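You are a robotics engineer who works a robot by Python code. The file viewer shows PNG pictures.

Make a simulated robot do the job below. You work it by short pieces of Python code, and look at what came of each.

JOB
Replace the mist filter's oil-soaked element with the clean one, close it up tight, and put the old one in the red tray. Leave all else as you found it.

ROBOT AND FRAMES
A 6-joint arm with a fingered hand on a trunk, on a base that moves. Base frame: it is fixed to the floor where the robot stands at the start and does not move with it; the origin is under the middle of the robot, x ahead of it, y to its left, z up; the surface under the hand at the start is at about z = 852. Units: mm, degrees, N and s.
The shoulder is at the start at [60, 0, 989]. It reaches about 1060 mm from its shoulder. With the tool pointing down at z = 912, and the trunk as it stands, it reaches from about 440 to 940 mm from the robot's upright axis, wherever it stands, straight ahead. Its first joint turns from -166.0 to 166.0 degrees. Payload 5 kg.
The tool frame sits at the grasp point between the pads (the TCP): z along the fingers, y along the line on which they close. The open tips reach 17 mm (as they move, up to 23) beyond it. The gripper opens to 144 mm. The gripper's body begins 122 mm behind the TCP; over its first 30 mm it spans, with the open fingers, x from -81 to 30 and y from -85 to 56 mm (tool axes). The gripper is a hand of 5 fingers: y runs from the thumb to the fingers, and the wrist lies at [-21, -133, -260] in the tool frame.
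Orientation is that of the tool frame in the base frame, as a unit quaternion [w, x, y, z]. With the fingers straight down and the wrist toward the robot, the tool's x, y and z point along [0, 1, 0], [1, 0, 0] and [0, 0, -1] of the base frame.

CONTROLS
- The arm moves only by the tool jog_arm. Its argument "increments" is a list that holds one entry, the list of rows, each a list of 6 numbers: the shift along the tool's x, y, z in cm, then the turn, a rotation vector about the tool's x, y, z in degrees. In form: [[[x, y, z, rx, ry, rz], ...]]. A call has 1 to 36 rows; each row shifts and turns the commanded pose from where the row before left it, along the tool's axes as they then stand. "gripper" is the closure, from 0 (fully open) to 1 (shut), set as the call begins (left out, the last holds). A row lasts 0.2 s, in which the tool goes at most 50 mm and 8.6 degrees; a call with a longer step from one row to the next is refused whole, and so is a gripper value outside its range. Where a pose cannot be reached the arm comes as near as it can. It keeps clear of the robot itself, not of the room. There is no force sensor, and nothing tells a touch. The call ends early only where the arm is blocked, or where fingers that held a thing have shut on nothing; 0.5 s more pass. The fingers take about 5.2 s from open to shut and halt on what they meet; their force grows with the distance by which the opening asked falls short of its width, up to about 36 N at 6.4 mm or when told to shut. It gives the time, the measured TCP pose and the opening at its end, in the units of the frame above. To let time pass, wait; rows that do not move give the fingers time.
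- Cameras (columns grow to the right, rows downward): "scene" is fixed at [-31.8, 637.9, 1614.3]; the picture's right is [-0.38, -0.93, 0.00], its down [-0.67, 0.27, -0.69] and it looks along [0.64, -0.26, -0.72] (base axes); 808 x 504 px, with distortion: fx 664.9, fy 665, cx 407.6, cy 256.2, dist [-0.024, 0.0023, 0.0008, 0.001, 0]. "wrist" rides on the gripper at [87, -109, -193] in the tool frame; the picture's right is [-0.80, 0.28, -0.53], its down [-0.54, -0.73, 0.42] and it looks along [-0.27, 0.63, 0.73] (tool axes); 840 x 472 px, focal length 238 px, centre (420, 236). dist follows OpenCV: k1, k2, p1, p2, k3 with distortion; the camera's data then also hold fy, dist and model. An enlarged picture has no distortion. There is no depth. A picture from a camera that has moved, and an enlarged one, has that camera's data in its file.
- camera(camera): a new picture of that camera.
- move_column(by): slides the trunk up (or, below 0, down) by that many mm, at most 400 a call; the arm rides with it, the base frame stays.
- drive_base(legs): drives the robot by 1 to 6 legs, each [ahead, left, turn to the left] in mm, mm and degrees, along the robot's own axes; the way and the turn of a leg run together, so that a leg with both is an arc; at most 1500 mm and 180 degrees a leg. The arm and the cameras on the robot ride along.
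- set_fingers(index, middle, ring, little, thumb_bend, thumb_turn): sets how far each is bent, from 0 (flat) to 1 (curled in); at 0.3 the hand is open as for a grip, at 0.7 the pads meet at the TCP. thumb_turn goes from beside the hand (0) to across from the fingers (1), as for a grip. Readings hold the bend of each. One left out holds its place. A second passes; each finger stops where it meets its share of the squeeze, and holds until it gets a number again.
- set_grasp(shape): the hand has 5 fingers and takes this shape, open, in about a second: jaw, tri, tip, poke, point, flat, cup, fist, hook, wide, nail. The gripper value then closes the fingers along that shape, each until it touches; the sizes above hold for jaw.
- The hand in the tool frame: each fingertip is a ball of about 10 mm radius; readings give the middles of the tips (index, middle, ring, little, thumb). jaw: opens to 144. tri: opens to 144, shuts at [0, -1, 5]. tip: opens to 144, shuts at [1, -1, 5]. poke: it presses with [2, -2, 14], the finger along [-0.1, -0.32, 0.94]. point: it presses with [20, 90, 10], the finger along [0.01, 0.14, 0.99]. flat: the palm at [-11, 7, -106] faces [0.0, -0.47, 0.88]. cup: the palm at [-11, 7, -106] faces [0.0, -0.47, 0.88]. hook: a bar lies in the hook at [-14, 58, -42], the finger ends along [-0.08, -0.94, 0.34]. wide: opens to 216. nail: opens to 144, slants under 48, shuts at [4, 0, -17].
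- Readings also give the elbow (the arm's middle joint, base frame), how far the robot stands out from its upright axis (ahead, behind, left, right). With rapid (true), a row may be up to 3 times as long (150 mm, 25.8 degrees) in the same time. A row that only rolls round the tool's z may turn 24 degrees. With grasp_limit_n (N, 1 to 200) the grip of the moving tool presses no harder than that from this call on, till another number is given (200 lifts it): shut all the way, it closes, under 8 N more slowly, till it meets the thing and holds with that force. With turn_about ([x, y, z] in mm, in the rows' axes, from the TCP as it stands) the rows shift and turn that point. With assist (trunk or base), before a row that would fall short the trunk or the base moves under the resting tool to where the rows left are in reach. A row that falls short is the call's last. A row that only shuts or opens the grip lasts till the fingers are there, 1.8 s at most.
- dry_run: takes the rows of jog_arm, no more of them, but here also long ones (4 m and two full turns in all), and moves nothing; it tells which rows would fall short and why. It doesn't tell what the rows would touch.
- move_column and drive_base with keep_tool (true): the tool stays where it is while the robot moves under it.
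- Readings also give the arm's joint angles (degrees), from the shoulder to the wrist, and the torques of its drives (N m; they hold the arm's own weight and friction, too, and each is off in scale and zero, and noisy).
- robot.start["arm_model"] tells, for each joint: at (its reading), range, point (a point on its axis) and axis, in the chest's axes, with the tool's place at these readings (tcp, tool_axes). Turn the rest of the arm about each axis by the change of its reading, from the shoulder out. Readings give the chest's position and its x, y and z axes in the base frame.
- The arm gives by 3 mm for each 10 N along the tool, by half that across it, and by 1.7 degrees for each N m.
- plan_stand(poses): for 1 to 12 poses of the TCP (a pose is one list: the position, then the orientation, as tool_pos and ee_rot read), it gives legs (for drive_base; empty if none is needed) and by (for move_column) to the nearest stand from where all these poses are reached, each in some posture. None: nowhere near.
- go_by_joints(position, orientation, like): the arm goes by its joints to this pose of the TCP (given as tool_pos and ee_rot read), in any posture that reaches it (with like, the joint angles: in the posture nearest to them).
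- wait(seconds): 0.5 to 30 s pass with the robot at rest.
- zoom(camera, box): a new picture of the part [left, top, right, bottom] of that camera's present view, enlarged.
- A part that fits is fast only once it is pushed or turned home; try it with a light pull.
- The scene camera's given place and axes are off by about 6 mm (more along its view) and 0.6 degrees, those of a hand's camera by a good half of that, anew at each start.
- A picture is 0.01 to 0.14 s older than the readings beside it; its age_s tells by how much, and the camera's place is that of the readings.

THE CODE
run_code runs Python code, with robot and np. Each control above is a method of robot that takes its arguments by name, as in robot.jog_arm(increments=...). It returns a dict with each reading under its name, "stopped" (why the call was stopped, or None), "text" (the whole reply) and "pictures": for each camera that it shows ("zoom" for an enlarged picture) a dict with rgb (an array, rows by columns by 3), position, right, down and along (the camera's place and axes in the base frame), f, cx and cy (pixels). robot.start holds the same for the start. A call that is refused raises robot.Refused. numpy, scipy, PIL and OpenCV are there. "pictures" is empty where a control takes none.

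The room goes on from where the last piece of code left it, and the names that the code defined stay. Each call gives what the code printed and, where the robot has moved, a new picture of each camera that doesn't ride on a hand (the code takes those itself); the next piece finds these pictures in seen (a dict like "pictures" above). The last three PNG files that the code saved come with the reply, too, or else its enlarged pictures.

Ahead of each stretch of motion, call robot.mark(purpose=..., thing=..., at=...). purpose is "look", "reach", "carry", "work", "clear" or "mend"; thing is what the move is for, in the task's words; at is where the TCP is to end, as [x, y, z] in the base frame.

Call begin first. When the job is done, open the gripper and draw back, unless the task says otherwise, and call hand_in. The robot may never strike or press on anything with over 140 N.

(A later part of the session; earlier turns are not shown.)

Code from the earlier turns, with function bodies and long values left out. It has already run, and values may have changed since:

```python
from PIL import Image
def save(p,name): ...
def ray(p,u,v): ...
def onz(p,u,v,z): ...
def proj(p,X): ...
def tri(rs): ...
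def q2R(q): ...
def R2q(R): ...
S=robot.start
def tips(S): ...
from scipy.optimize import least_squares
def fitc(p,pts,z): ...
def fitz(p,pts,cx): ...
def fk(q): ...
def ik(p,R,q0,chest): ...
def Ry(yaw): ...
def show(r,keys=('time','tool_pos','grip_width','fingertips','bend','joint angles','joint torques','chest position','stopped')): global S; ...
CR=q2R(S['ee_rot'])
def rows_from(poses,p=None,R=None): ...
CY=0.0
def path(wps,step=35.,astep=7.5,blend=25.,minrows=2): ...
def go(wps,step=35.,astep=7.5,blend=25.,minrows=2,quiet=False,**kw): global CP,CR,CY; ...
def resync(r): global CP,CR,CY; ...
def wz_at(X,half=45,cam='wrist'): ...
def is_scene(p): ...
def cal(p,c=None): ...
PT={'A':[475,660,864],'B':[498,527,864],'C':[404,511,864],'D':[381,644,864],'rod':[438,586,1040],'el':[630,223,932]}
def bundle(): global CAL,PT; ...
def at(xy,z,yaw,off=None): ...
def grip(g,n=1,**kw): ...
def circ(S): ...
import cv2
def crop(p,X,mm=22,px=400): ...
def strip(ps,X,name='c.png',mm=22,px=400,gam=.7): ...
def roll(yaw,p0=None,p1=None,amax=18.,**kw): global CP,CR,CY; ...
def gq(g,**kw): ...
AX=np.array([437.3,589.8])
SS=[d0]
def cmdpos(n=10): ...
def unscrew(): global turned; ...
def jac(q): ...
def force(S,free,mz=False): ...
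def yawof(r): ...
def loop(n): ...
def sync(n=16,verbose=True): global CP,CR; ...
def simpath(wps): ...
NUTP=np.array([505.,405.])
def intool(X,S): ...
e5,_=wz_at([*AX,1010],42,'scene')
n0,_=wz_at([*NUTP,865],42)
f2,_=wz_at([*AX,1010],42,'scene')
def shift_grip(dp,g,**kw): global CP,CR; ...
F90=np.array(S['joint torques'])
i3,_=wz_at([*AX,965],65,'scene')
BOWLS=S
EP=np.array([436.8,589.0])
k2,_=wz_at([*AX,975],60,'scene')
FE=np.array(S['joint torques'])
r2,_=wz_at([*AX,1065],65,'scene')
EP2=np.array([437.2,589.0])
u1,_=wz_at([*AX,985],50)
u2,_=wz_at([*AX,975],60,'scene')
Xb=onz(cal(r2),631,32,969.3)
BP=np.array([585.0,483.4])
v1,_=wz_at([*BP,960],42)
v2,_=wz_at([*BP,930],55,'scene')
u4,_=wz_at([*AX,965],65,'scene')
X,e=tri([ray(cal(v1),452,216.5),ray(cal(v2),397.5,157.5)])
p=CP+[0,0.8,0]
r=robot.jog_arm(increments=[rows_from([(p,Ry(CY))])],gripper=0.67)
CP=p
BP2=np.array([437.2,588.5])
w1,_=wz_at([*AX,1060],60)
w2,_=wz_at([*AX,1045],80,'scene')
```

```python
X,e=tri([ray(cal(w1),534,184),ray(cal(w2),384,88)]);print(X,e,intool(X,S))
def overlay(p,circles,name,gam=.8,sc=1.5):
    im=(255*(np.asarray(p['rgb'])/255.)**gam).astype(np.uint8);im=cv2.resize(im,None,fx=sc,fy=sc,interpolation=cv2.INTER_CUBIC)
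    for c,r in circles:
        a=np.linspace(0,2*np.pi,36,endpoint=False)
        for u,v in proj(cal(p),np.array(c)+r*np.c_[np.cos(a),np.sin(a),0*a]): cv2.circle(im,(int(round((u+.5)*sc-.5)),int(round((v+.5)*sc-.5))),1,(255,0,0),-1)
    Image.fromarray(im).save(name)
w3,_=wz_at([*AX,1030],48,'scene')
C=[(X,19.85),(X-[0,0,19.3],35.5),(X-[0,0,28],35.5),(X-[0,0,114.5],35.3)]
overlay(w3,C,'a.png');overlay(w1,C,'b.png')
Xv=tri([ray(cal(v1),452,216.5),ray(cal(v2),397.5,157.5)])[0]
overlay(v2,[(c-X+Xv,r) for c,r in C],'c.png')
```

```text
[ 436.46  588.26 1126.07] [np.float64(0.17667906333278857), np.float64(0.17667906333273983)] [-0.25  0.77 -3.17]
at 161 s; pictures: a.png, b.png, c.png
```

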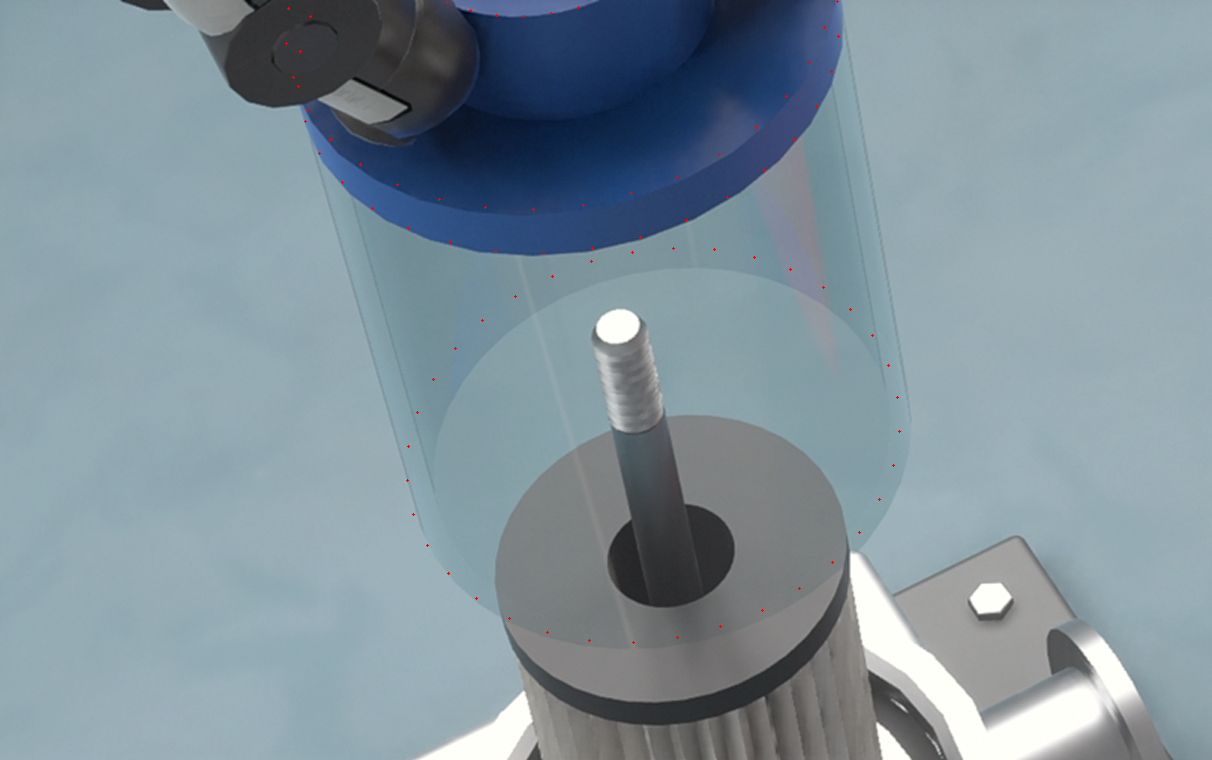

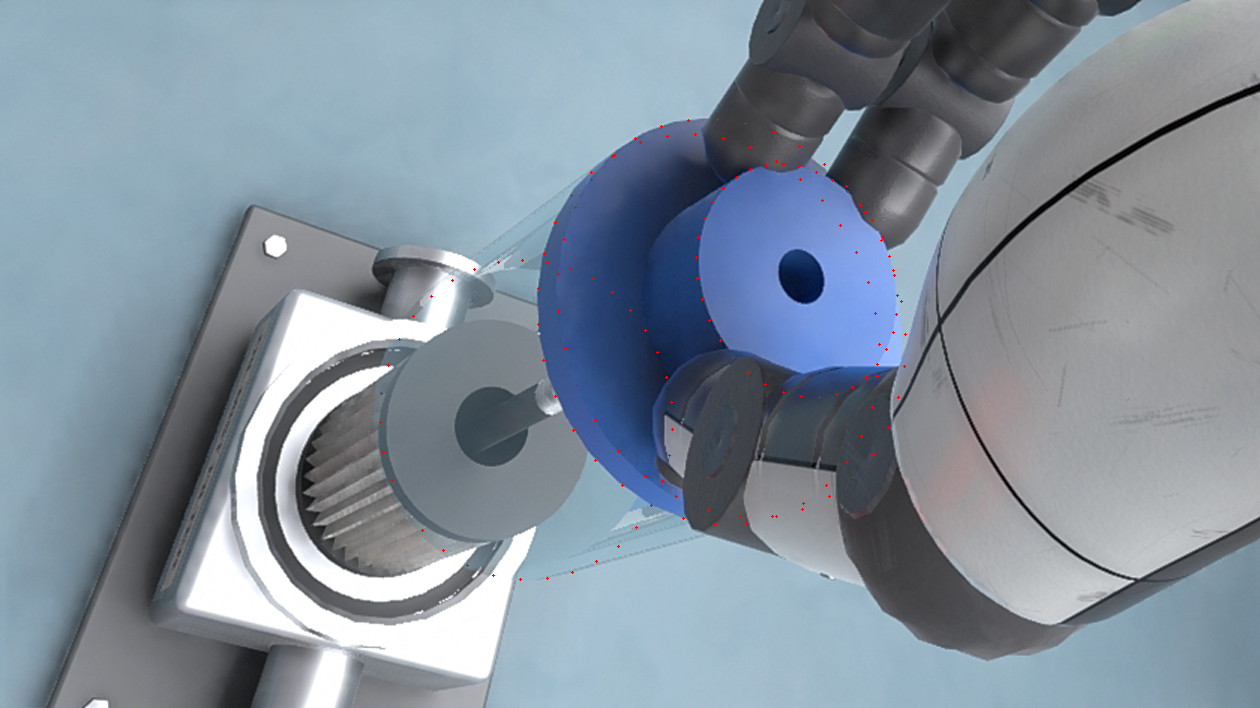

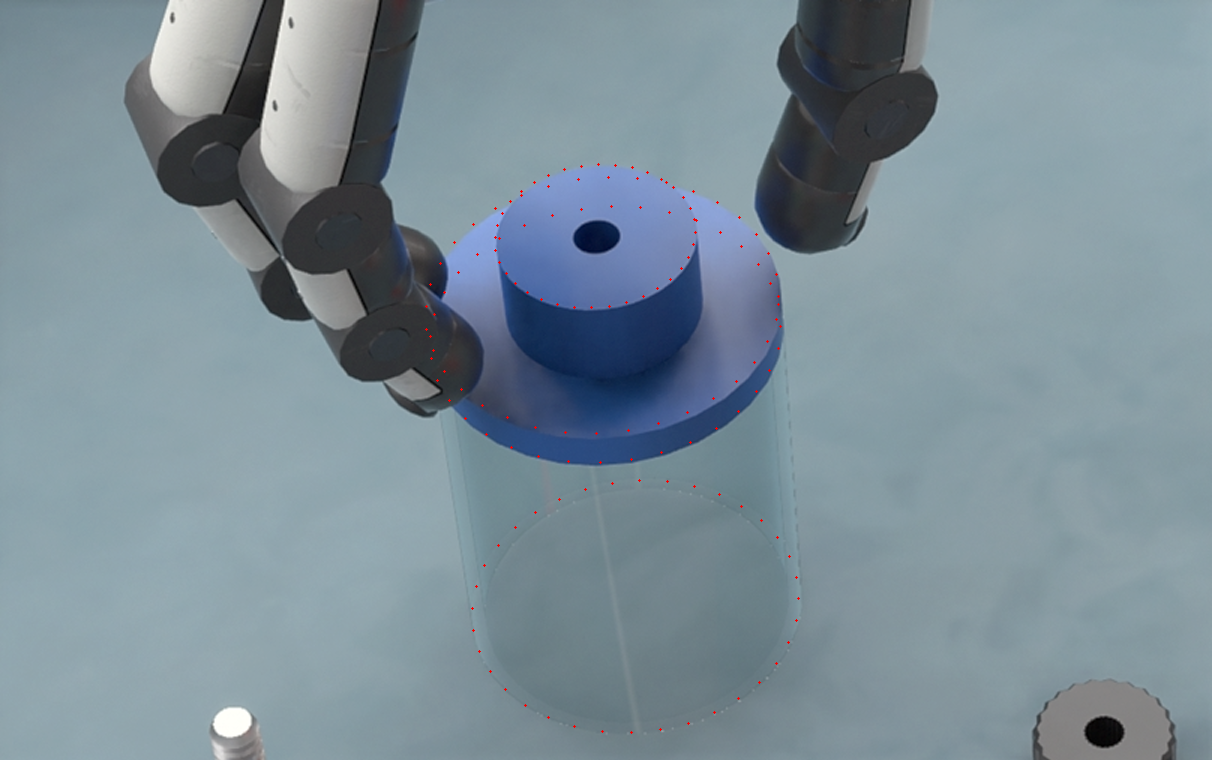

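```python
go([((436.5,589.2,1075),90)],step=14,quiet=True)
FB=np.array(S['joint torques'])
def hole(p,X,rmm):
    """centre of the dark hole near X"""
    q=cal(p);u,v=proj(q,X);s=q['f']/((np.array(X)-q['position'])@q['along'])
    im=np.asarray(p['rgb']).astype(float).sum(2);R=int(rmm*s*2.0);u0,v0=int(u)-R,int(v)-R
    c=im[v0:v0+2*R,u0:u0+2*R];th=np.median(c)*.72
    n,lab,st,ce=cv2.connectedComponentsWithStats((c<th).astype(np.uint8))
    k=min([k for k in range(1,n) if st[k,4]>(rmm*s)**2*.8],key=lambda k:np.linalg.norm(ce[k]-R))
    cn=max(cv2.findContours((lab==k).astype(np.uint8),cv2.RETR_EXTERNAL,cv2.CHAIN_APPROX_NONE)[0],key=len)
    el=cv2.fitEllipse(cn);return el[0][0]+u0,el[0][1]+v0,np.array(el[1])/s
def find(X,rmm):
    a,_=wz_at(X,42);b,_=wz_at(X,42,'scene');ha=hole(a,X,rmm);hb=hole(b,X,rmm)
    Y,e=tri([ray(cal(a),*ha[:2]),ray(cal(b),*hb[:2])]);print('hole',Y,'off rod',Y[:2]-PT['rod'][:2],'gap',round(e[0],2),ha[2],hb[2],'in tool',intool(Y,S));return Y,a,b
Y,x1,x2=find(np.array(S['tool_pos'])+[0.2,.8,3.2],4.8);save(x1,'a.png');save(x2,'b.png')
```

```text
ypr | [89.77 -0.11  0.11] | time=162.9 | tool_pos=[436.5, 588.6, 1074.7] | grip_width=29.5 | joint torques=[1.1, -32.04, -1.88, -17.24, 1.37, -0.2, -0.13] | stopped=None
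hole [ 437.02  589.35 1076.35] off rod [ 0.37 -0.47] gap 0.54 [7.35 9.47] [6.84 9.47] in tool [-0.51  0.76 -1.65]
at 163 s; pictures: scene, a.png, b.png
```

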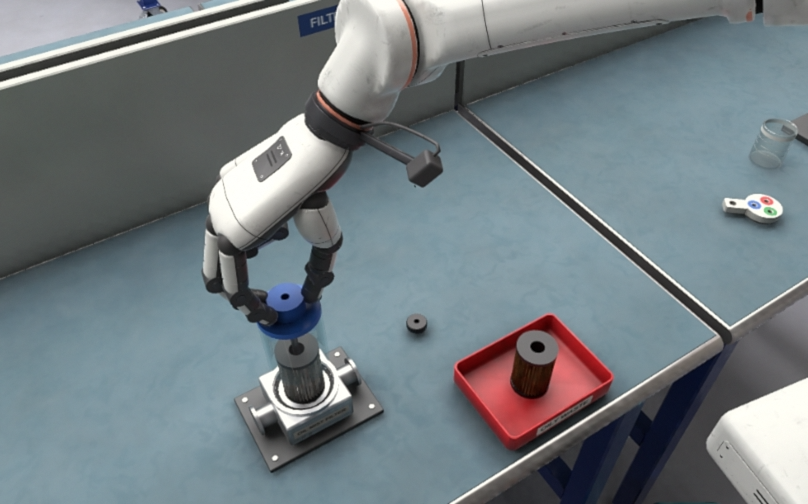

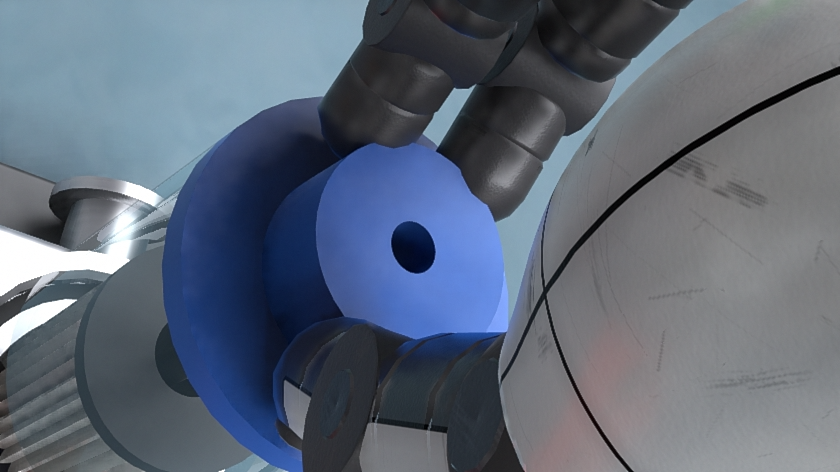

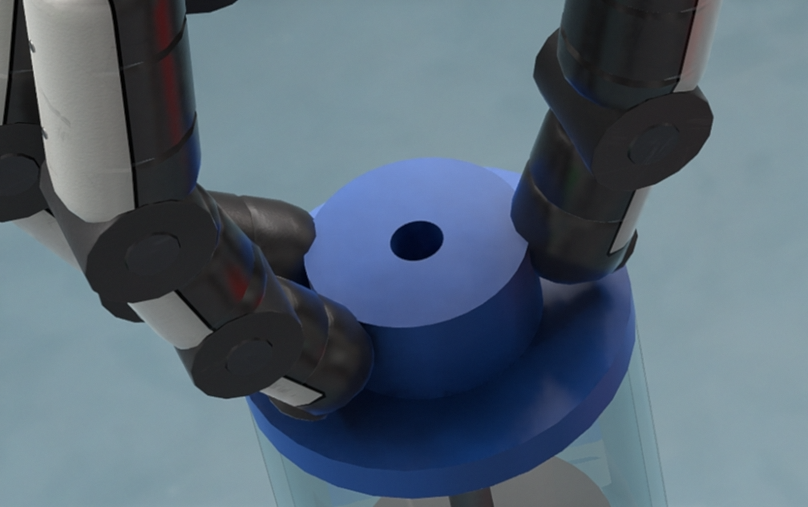

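```python
BP3=np.array([436.4,589.4])
go([((*BP3,1057),90)],step=6,quiet=True);F=force(S,FB);print(F)
if F[2]>-4 and S['tool_pos'][2]<1059.5:
    Y,_,_=find(np.array(S['tool_pos'])+[0.2,.8,2.5],4.8)
    if Y[2]<1062:
        go([((*BP3,1024),90)],step=10,quiet=True);print(force(S,FB))
y1,_=wz_at([*AX,985],55);save(y1,'a.png')
y2,_=wz_at([*AX,965],65,'scene');save(y2,'b.png')
```

```text
ypr | [89.77 -0.11  0.11] | time=164.4 | tool_pos=[436.8, 588.7, 1057.3] | grip_width=29.5 | joint torques=[0.74, -31.78, -2.0, -16.68, 1.41, -0.35, -0.25] | stopped=None
[ 0.31  0.9  -1.14]
hole [ 435.67  589.48 1060.68] off rod [-0.98 -0.34] gap 0.18 [7.29 9.38] [6.91 9.42] in tool [ 1.14  0.78 -3.37]
ypr | [89.77 -0.23  0.12] | time=166.1 | tool_pos=[435.9, 589.1, 1023.4] | grip_width=29.6 | joint torques=[2.34, -33.44, -1.84, -16.07, 0.88, -0.46, -0.32] | stopped=None
[ 0.97 -3.02  0.83]
at 166 s; pictures: scene, a.png, b.png
```

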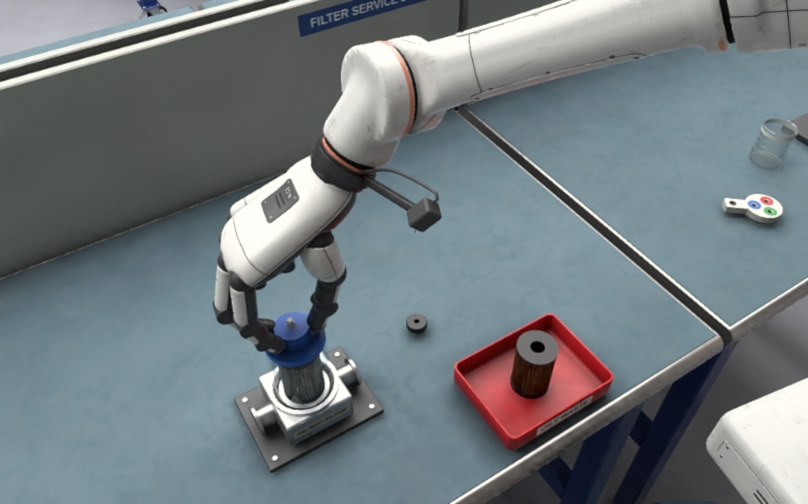

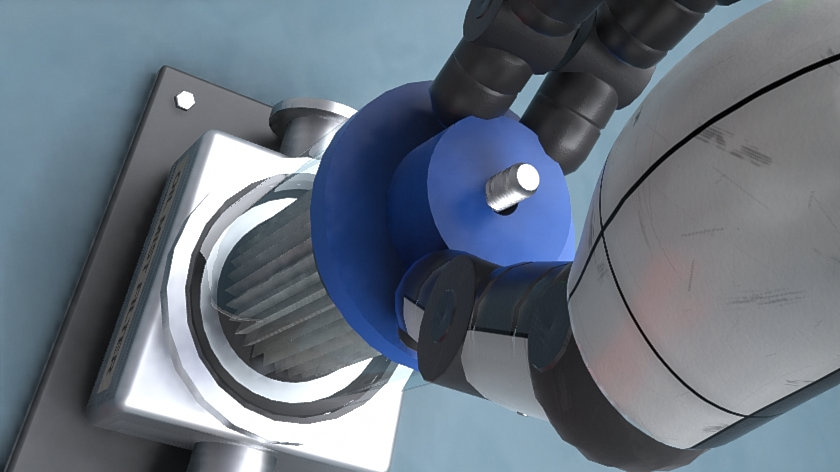

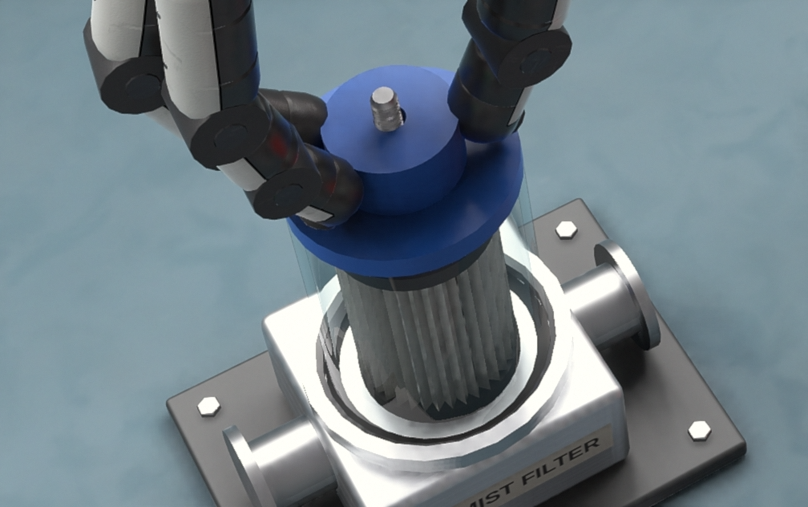

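```python
BP4=np.array([436.3,590.7])
go([((*BP4,1021),90),((*BP4,1011.8),90)],step=4,blend=2,quiet=True);print(force(S,F90))
y3,_=wz_at([*AX,1010],42,'scene');y4,_=wz_at([*AX,965],65,'scene');save(y4,'b.png')
strip([f2,y3],[*AX,1005],mm=45,px=550)
```

```text
ypr | [89.77 -0.23  0.12] | time=167.3 | tool_pos=[436.9, 589.7, 1014.6] | grip_width=29.7 | joint torques=[1.01, -28.6, -2.23, -15.19, 0.75, -0.84, -0.31] | stopped=None
[ 1.93  3.59 -6.57]
at 167 s; pictures: scene, b.png, c.png
```

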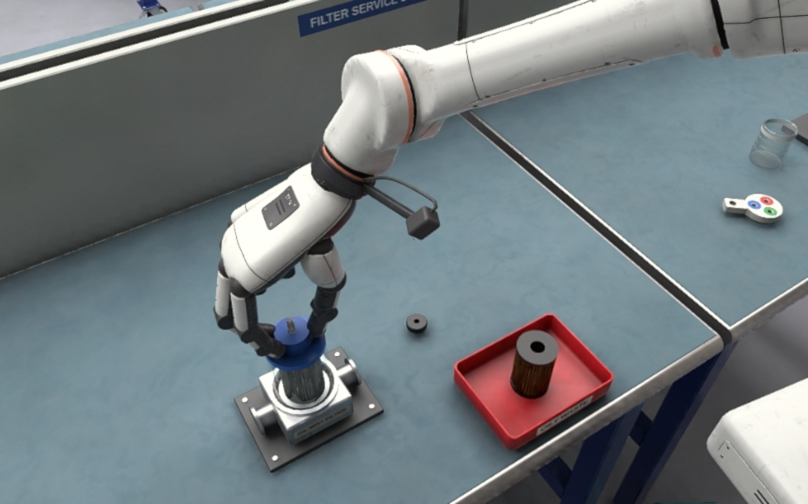

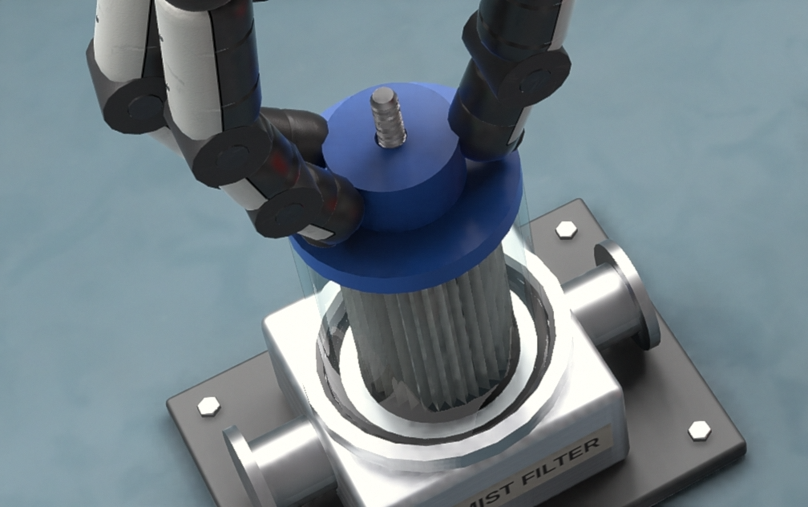

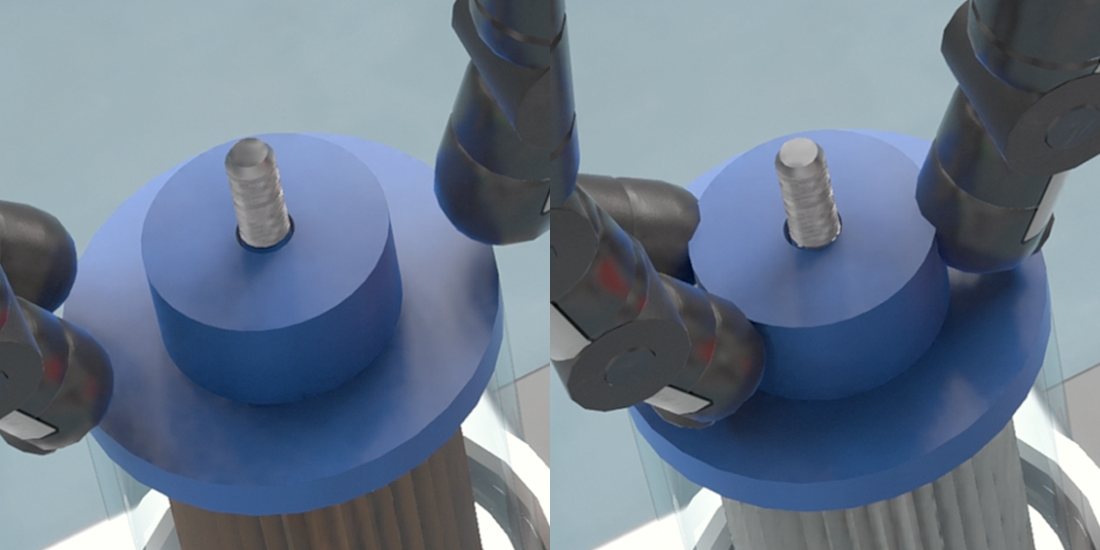

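```python
robot.mark(purpose='clear',thing='filter bowl',at=[*BP4,1075])
p=CP+[0,-.7,2.5];r=robot.jog_arm(increments=[rows_from([(p,Ry(CY))])],gripper=0.62);CP=p;show(r,('tool_pos','grip_width'))
if S['grip_width']<45: gq(0.62)
nn,_=wz_at([*NUTP,868],42,'scene');hn=hole(nn,[502,406,870.5],4.1);hw=hole(n0,[502,406,870.5],4.1)
Xn,e=tri([ray(cal(nn),*hn[:2]),ray(cal(n0),*hw[:2])]);print(Xn,e,hn,hw,intool(Xn,n0['S']))
NP=np.array([503.3,405.3])
robot.mark(purpose='reach',thing='knurled nut',at=[*NP,871])
go([((*CP[:2],1085),90),((*NP,1040),90),((*NP,873),90)],step=32,blend=40,gripper=0.66,quiet=True)
aa1,_=wz_at([*NUTP,865],42);save(aa1,'a.png')
aa2,_=wz_at([*NUTP,865],42,'scene');save(aa2,'b.png')
y5,_=wz_at([*AX,1010],42,'scene');strip([e5,y5],[*AX,1005],mm=45,px=550)
Y,_,_=find(Xn,4.1)
```

```text
ypr | [89.77 -0.23  0.12] | tool_pos=[435.9, 589.9, 1014.4] | grip_width=37.0
ypr | [89.77 -0.23  0.12] | time=169.0 | tool_pos=[436.3, 590.1, 1014.2] | grip_width=55.3 | joint torques=[0.5, -31.78, -1.53, -15.97, 1.2, -0.1, -0.3] | stopped=None
[504.73 408.95 866.89] [np.float64(0.3655757436265756), np.float64(0.3655757436263638)] (398.976037979126, 244.48100662231445, array([6.46, 8.25])) (428.2691764831543, 220.17465209960938, array([6.67, 8.41])) [-0.6   3.44  2.91]
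ypr | [89.77 -0.11  0.23] | time=172.5 | tool_pos=[502.2, 405.7, 872.1] | grip_width=49.3 | joint torques=[-0.03, -29.88, -2.51, -11.35, 1.23, 1.24, -0.17] | stopped=None
hole [502.44 410.   870.35] off rod [  65.8  -179.83] gap 0.2 [6.72 8.47] [6.49 8.28] in tool [-0.23  4.3   1.76]
at 172 s; pictures: scene, a.png, b.png, c.png
```

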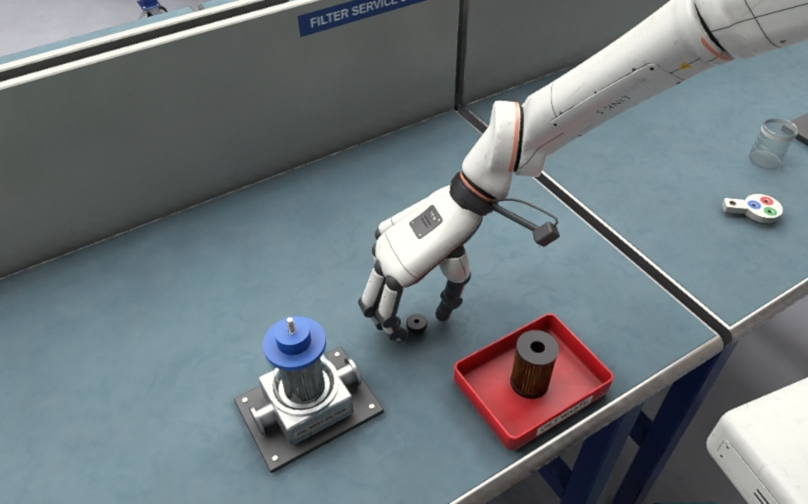

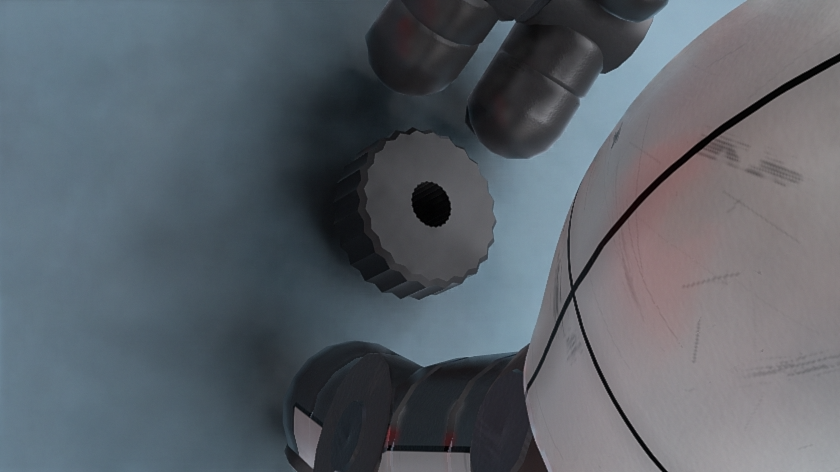

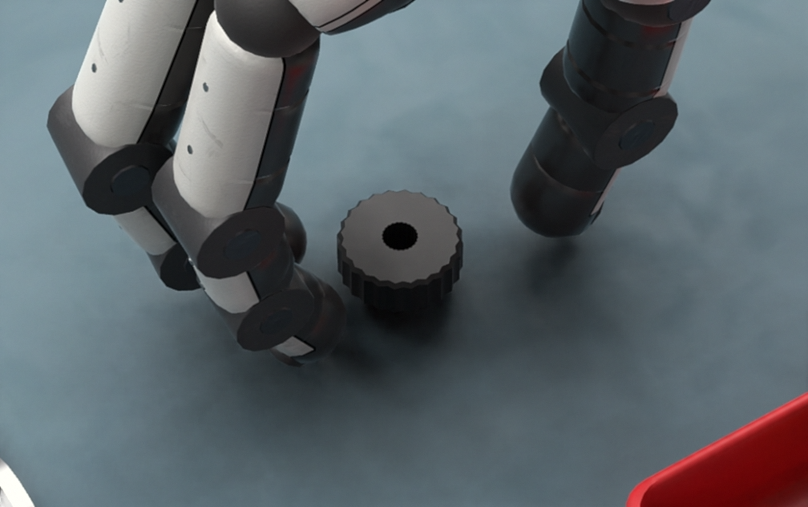

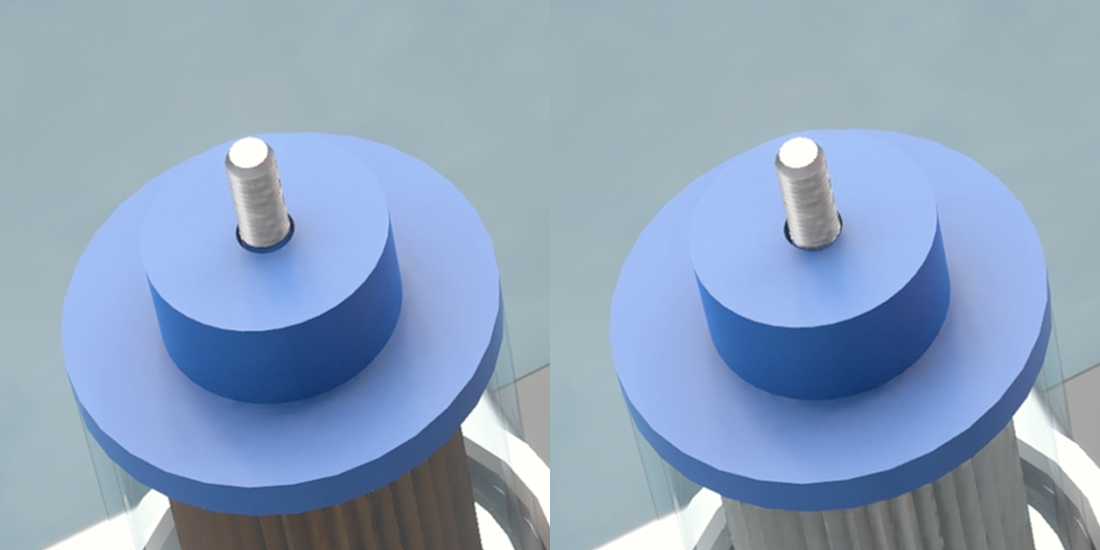

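```python
p=np.array([502.8,408.7,871.2]);r=robot.jog_arm(increments=[rows_from([(p,Ry(CY))])],gripper=0.73);CP=p;show(r,('tool_pos','grip_width'))
gq(1.0,grasp_limit_n=20);print(circ(S),S['fingertips'])
Y,bb1,bb2=find(Y,4.1);save(bb1,'a.png');save(bb2,'b.png')
```

```text
ypr | [89.77 -0.11  0.11] | tool_pos=[503.2, 410.0, 872.4] | grip_width=41.1
ypr | [89.77 -0.23  0.12] | time=174.7 | tool_pos=[503.2, 409.8, 872.2] | grip_width=20.6 | joint torques=[0.95, -29.69, -2.17, -12.28, 1.21, 1.29, -0.12] | stopped=None
[503.22 412.51  22.4 ] [[12.3, 21.4, 5.7], [-13.2, 20.8, 6.0], [-34.9, -9.8, -85.6], [-50.7, -9.5, -94.6], [-0.5, -19.7, 4.7]]
hole [503.11 410.94 870.09] off rod [  66.46 -178.88] gap 0.07 [6.54 8.43] [6.47 8.21] in tool [0.09 1.13 2.11]
at 175 s; pictures: scene, a.png, b.png
```

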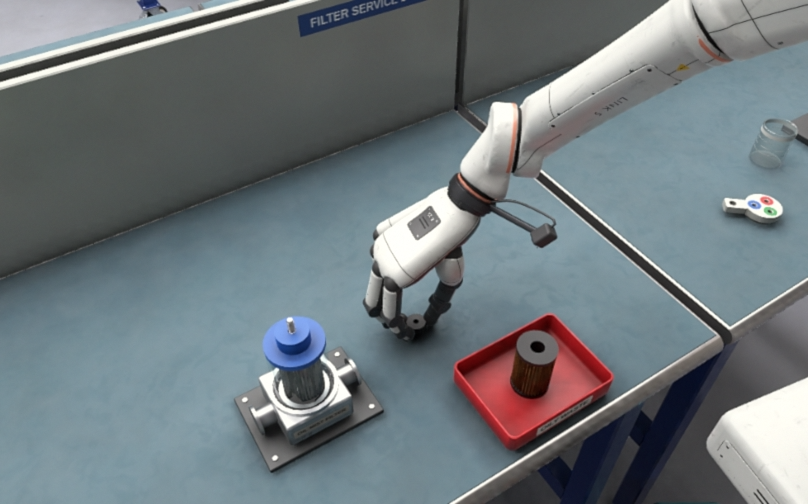

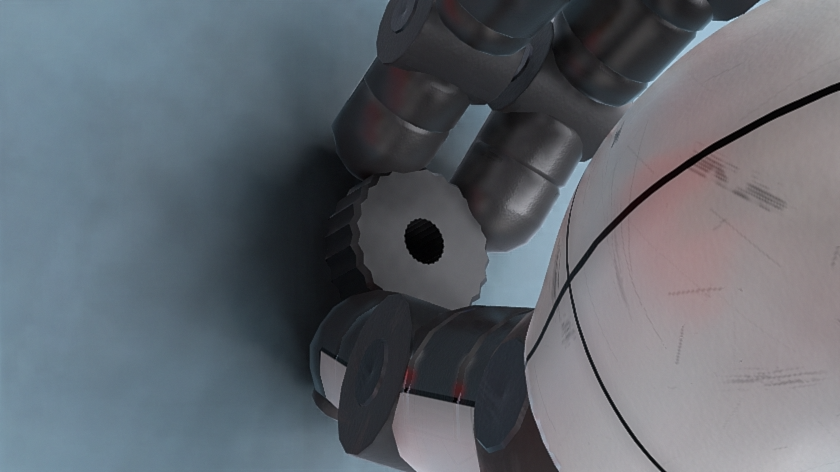

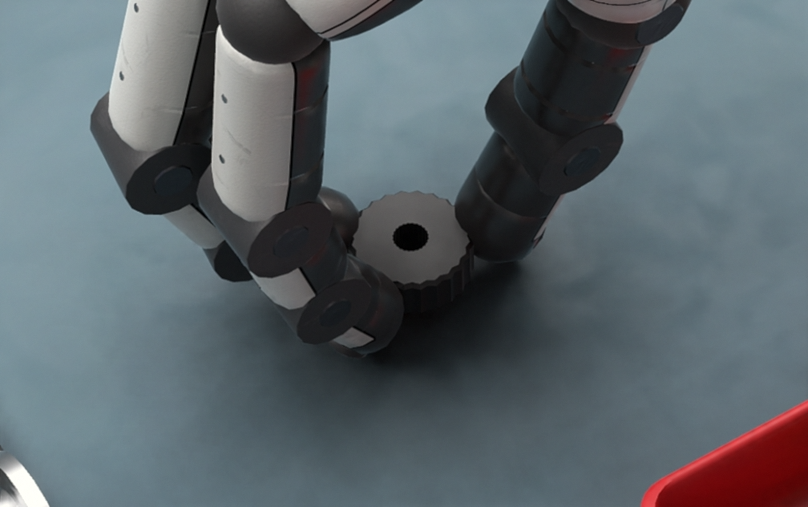

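```python
RA=np.array([436.6,590.0])
robot.mark(purpose='carry',thing='knurled nut (onto the rod)',at=[*RA,1041])
NO=np.array([0.2,1.1,0])
go([((*CP[:2],980),90),((485,470,1085),95),at(RA,1085,100,NO),at(RA,1064,100,NO)],step=30,blend=45)
Y,cc1,cc2=find(np.array(S['tool_pos'])+CR@[0.2,1.1,2],4.1);save(cc1,'a.png');save(cc2,'b.png')
```

```text
ypr | [99.64  0.1   0.12] | time=178.2 | tool_pos=[436.7, 588.7, 1064.8] | grip_width=20.8 | fingertips=[[12.3, 21.4, 5.7], [-13.2, 20.8, 6.0], [-36.7, -6.2, -93.3], [-52.9, -8.1, -98.7], [-0.5, -19.7, 4.7]] | bend=[0.64, 0.64, 1.0, 1.0, 0.65, 1.0] | joint angles=[-47.6, 32.6, 0.0, 78.0, 21.5, 59.9, -87.6] | joint torques=[1.04, -33.4, -2.29, -16.9, 1.66, 0.12, -0.19] | chest position=[1.8, 4.0, 1157.9] | stopped=None
hole [ 434.69  590.97 1065.67] off rod [-1.96  1.15] gap 0.04 [6.54 8.42] [6.28 8.45] in tool [ 1.6   2.57 -0.87]
at 178 s; pictures: scene, a.png, b.png
```

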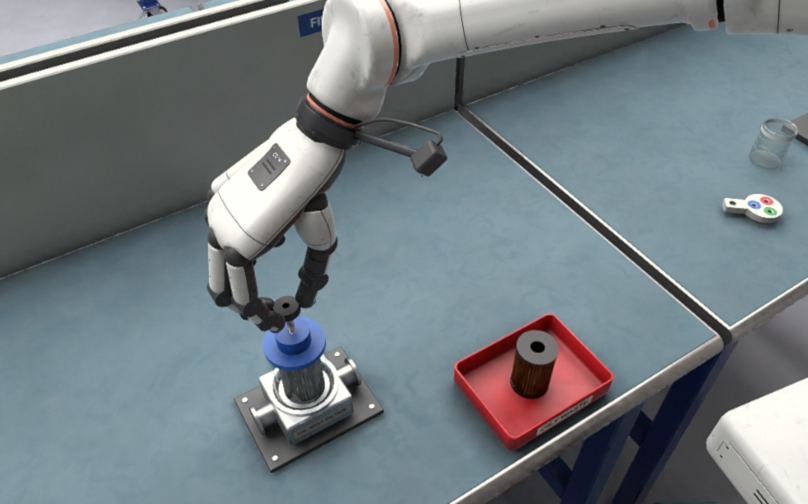

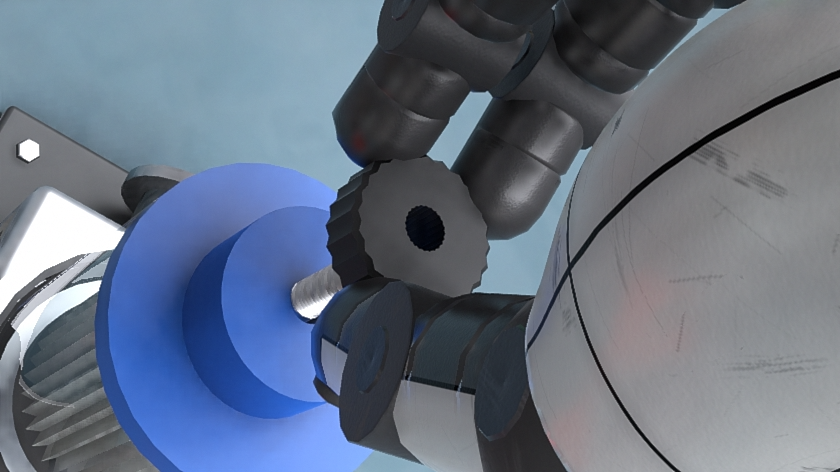

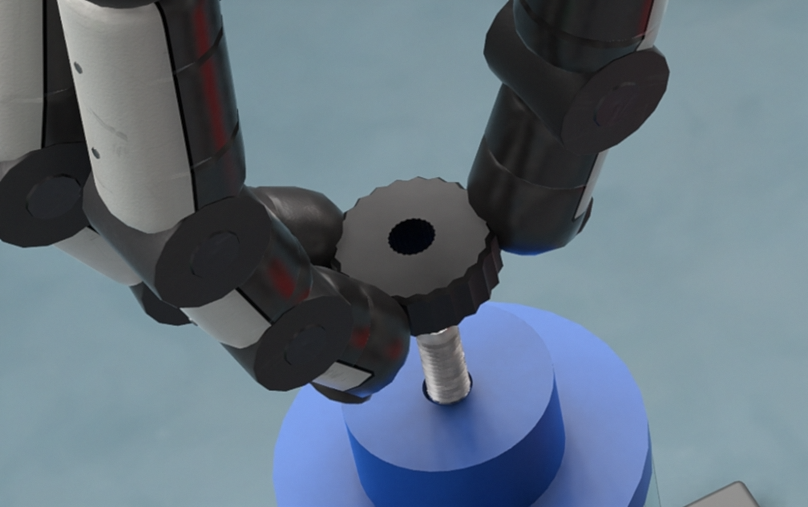

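```python
from scipy.ndimage import map_coordinates,gaussian_filter
def edgefit(p,c,r,angs,win=1.6,fixr=False):
    q=cal(p);im=gaussian_filter(np.asarray(p['rgb']).astype(float),(1,1,0));P=[]
    for a in np.radians(angs):
        rr=np.linspace(r-win,r+win,41);X=np.array(c)+rr[:,None]*[np.cos(a),np.sin(a),0];uv=proj(q,X)
        g=sum(np.gradient(map_coordinates(im[...,k],[uv[:,1],uv[:,0]],order=1))**2 for k in range(3))
        k=g.argmax()
        if 2<k<38:P.append(X[k,:2])
    P=np.array(P)
    s=least_squares(lambda x:np.r_[np.linalg.norm(P-x[:2],axis=1)-x[2],(x[2]-r)*(30 if fixr else 0)],[c[0],c[1],r],loss='soft_l1',f_scale=.1)
    return s.x,np.median(np.abs(s.fun)).round(2),len(P)
A=np.arange(0,360,4)
for z in (1016.5,1017.3,1018): print(z,edgefit(f2,[436.65,589.8,z],19.85,A))
zb=1017.3
bo=edgefit(e5,[436.65,589.8,zb],19.85,np.arange(100,270,3),fixr=True);bn=edgefit(y5,[437.3,590,zb],19.85,np.arange(100,270,3),fixr=True);print(bo,bn)
bw=edgefit(cc1,[437.3,590,zb],19.85,np.arange(100,290,3),fixr=True);print('wrist',bw,onz(cal(cc1),28,149.5,863.5),PT['D'])
ha=hole(cc1,Y,4.1);hb=hole(cc2,Y,4.1);o,d=ray(cal(cc1),*ha[:2]);o=o+[*(bn[0][:2]-bw[0][:2]),0]
Y2,e=tri([(o,d),ray(cal(cc2),*hb[:2])]);print(Y2,e,Y2[:2]-bo[0][:2],intool(Y2,S))
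for z in (1062,1063,1064,1065): print(z,onz(cal(cc2),*hb[:2],z)[:2]-bo[0][:2],(o+d*(z-o[2])/d[2])[:2]-bo[0][:2])
overlay(cc1,[([*bw[0][:2],zb],19.85),(Y,14.5),(Y-[0,0,8.7],15)],'a.png');overlay(cc2,[(Y,14.5),(Y-[0,0,8.7],15)],'b.png')
```

```text
1016.5 (array([437.84, 589.81,  19.97]), np.float64(0.04), 88)
1017.3 (array([437.23, 589.87,  19.95]), np.float64(0.04), 85)
1018 (array([436.68, 589.92,  19.92]), np.float64(0.04), 85)
(array([437.12, 589.9 ,  19.85]), np.float64(0.04), 57) (array([437.94, 590.01,  19.85]), np.float64(0.04), 57)
wrist (array([437.16, 590.8 ,  19.85]), np.float64(0.06), 62) [377.51 648.76 863.5 ] [377.82 648.37 863.49]
[ 435.82  590.9  1064.45] [np.float64(0.12428496086143022), np.float64(0.12428496086122194)] [-1.3  1. ] [0.49 2.32 0.35]
1062 [0.64 0.74] [-0.35  2.67]
1063 [-0.21  0.82] [-0.69  2.03]
1064 [-1.06  0.91] [-1.04  1.39]
1065 [-1.91  0.99] [-1.38  0.75]
at 178 s; pictures: a.png, b.png
```

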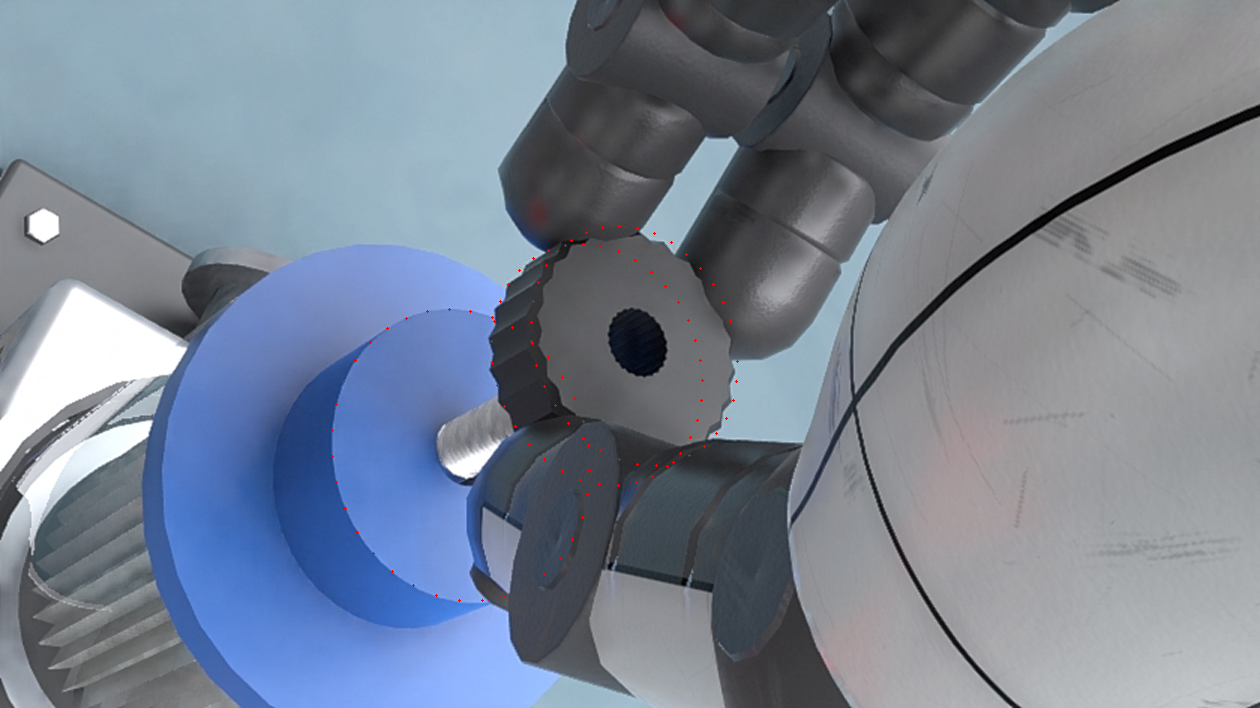

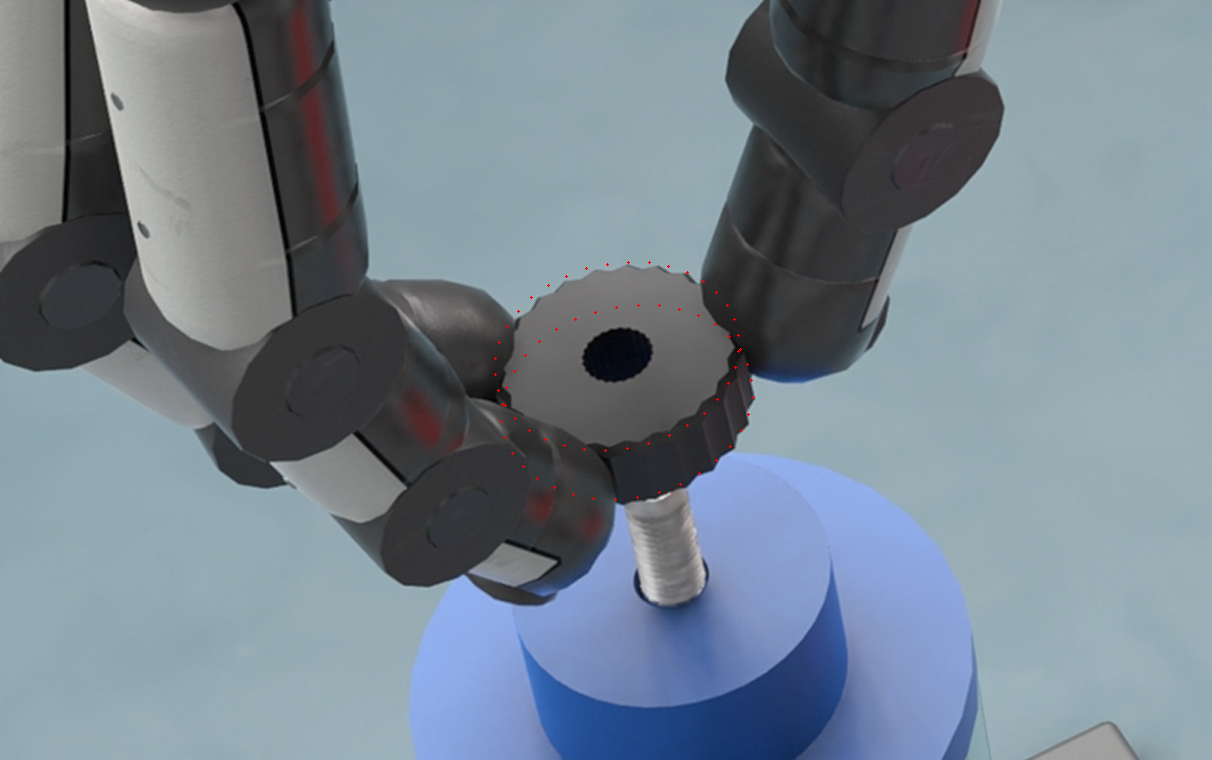

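```python
strip([cc2,cc1],Y2-[0,0,3],'a.png',mm=20,px=700,gam=.6)
im=np.hstack([crop(SS[-1],[436.65,589.83,1035.5],20,700),crop(bb1,[503.1,410.9,867.1],20,700)]);Image.fromarray((255*(im/255.)**.6).astype(np.uint8)).save('b.png')
im=np.hstack([crop(aa2,[502.4,410,867.1],20,700),crop(bb2,[503.1,410.9,867.1],20,700)]);Image.fromarray((255*(im/255.)**.6).astype(np.uint8)).save('c.png')
```

```text
at 178 s; pictures: a.png, b.png, c.png
```

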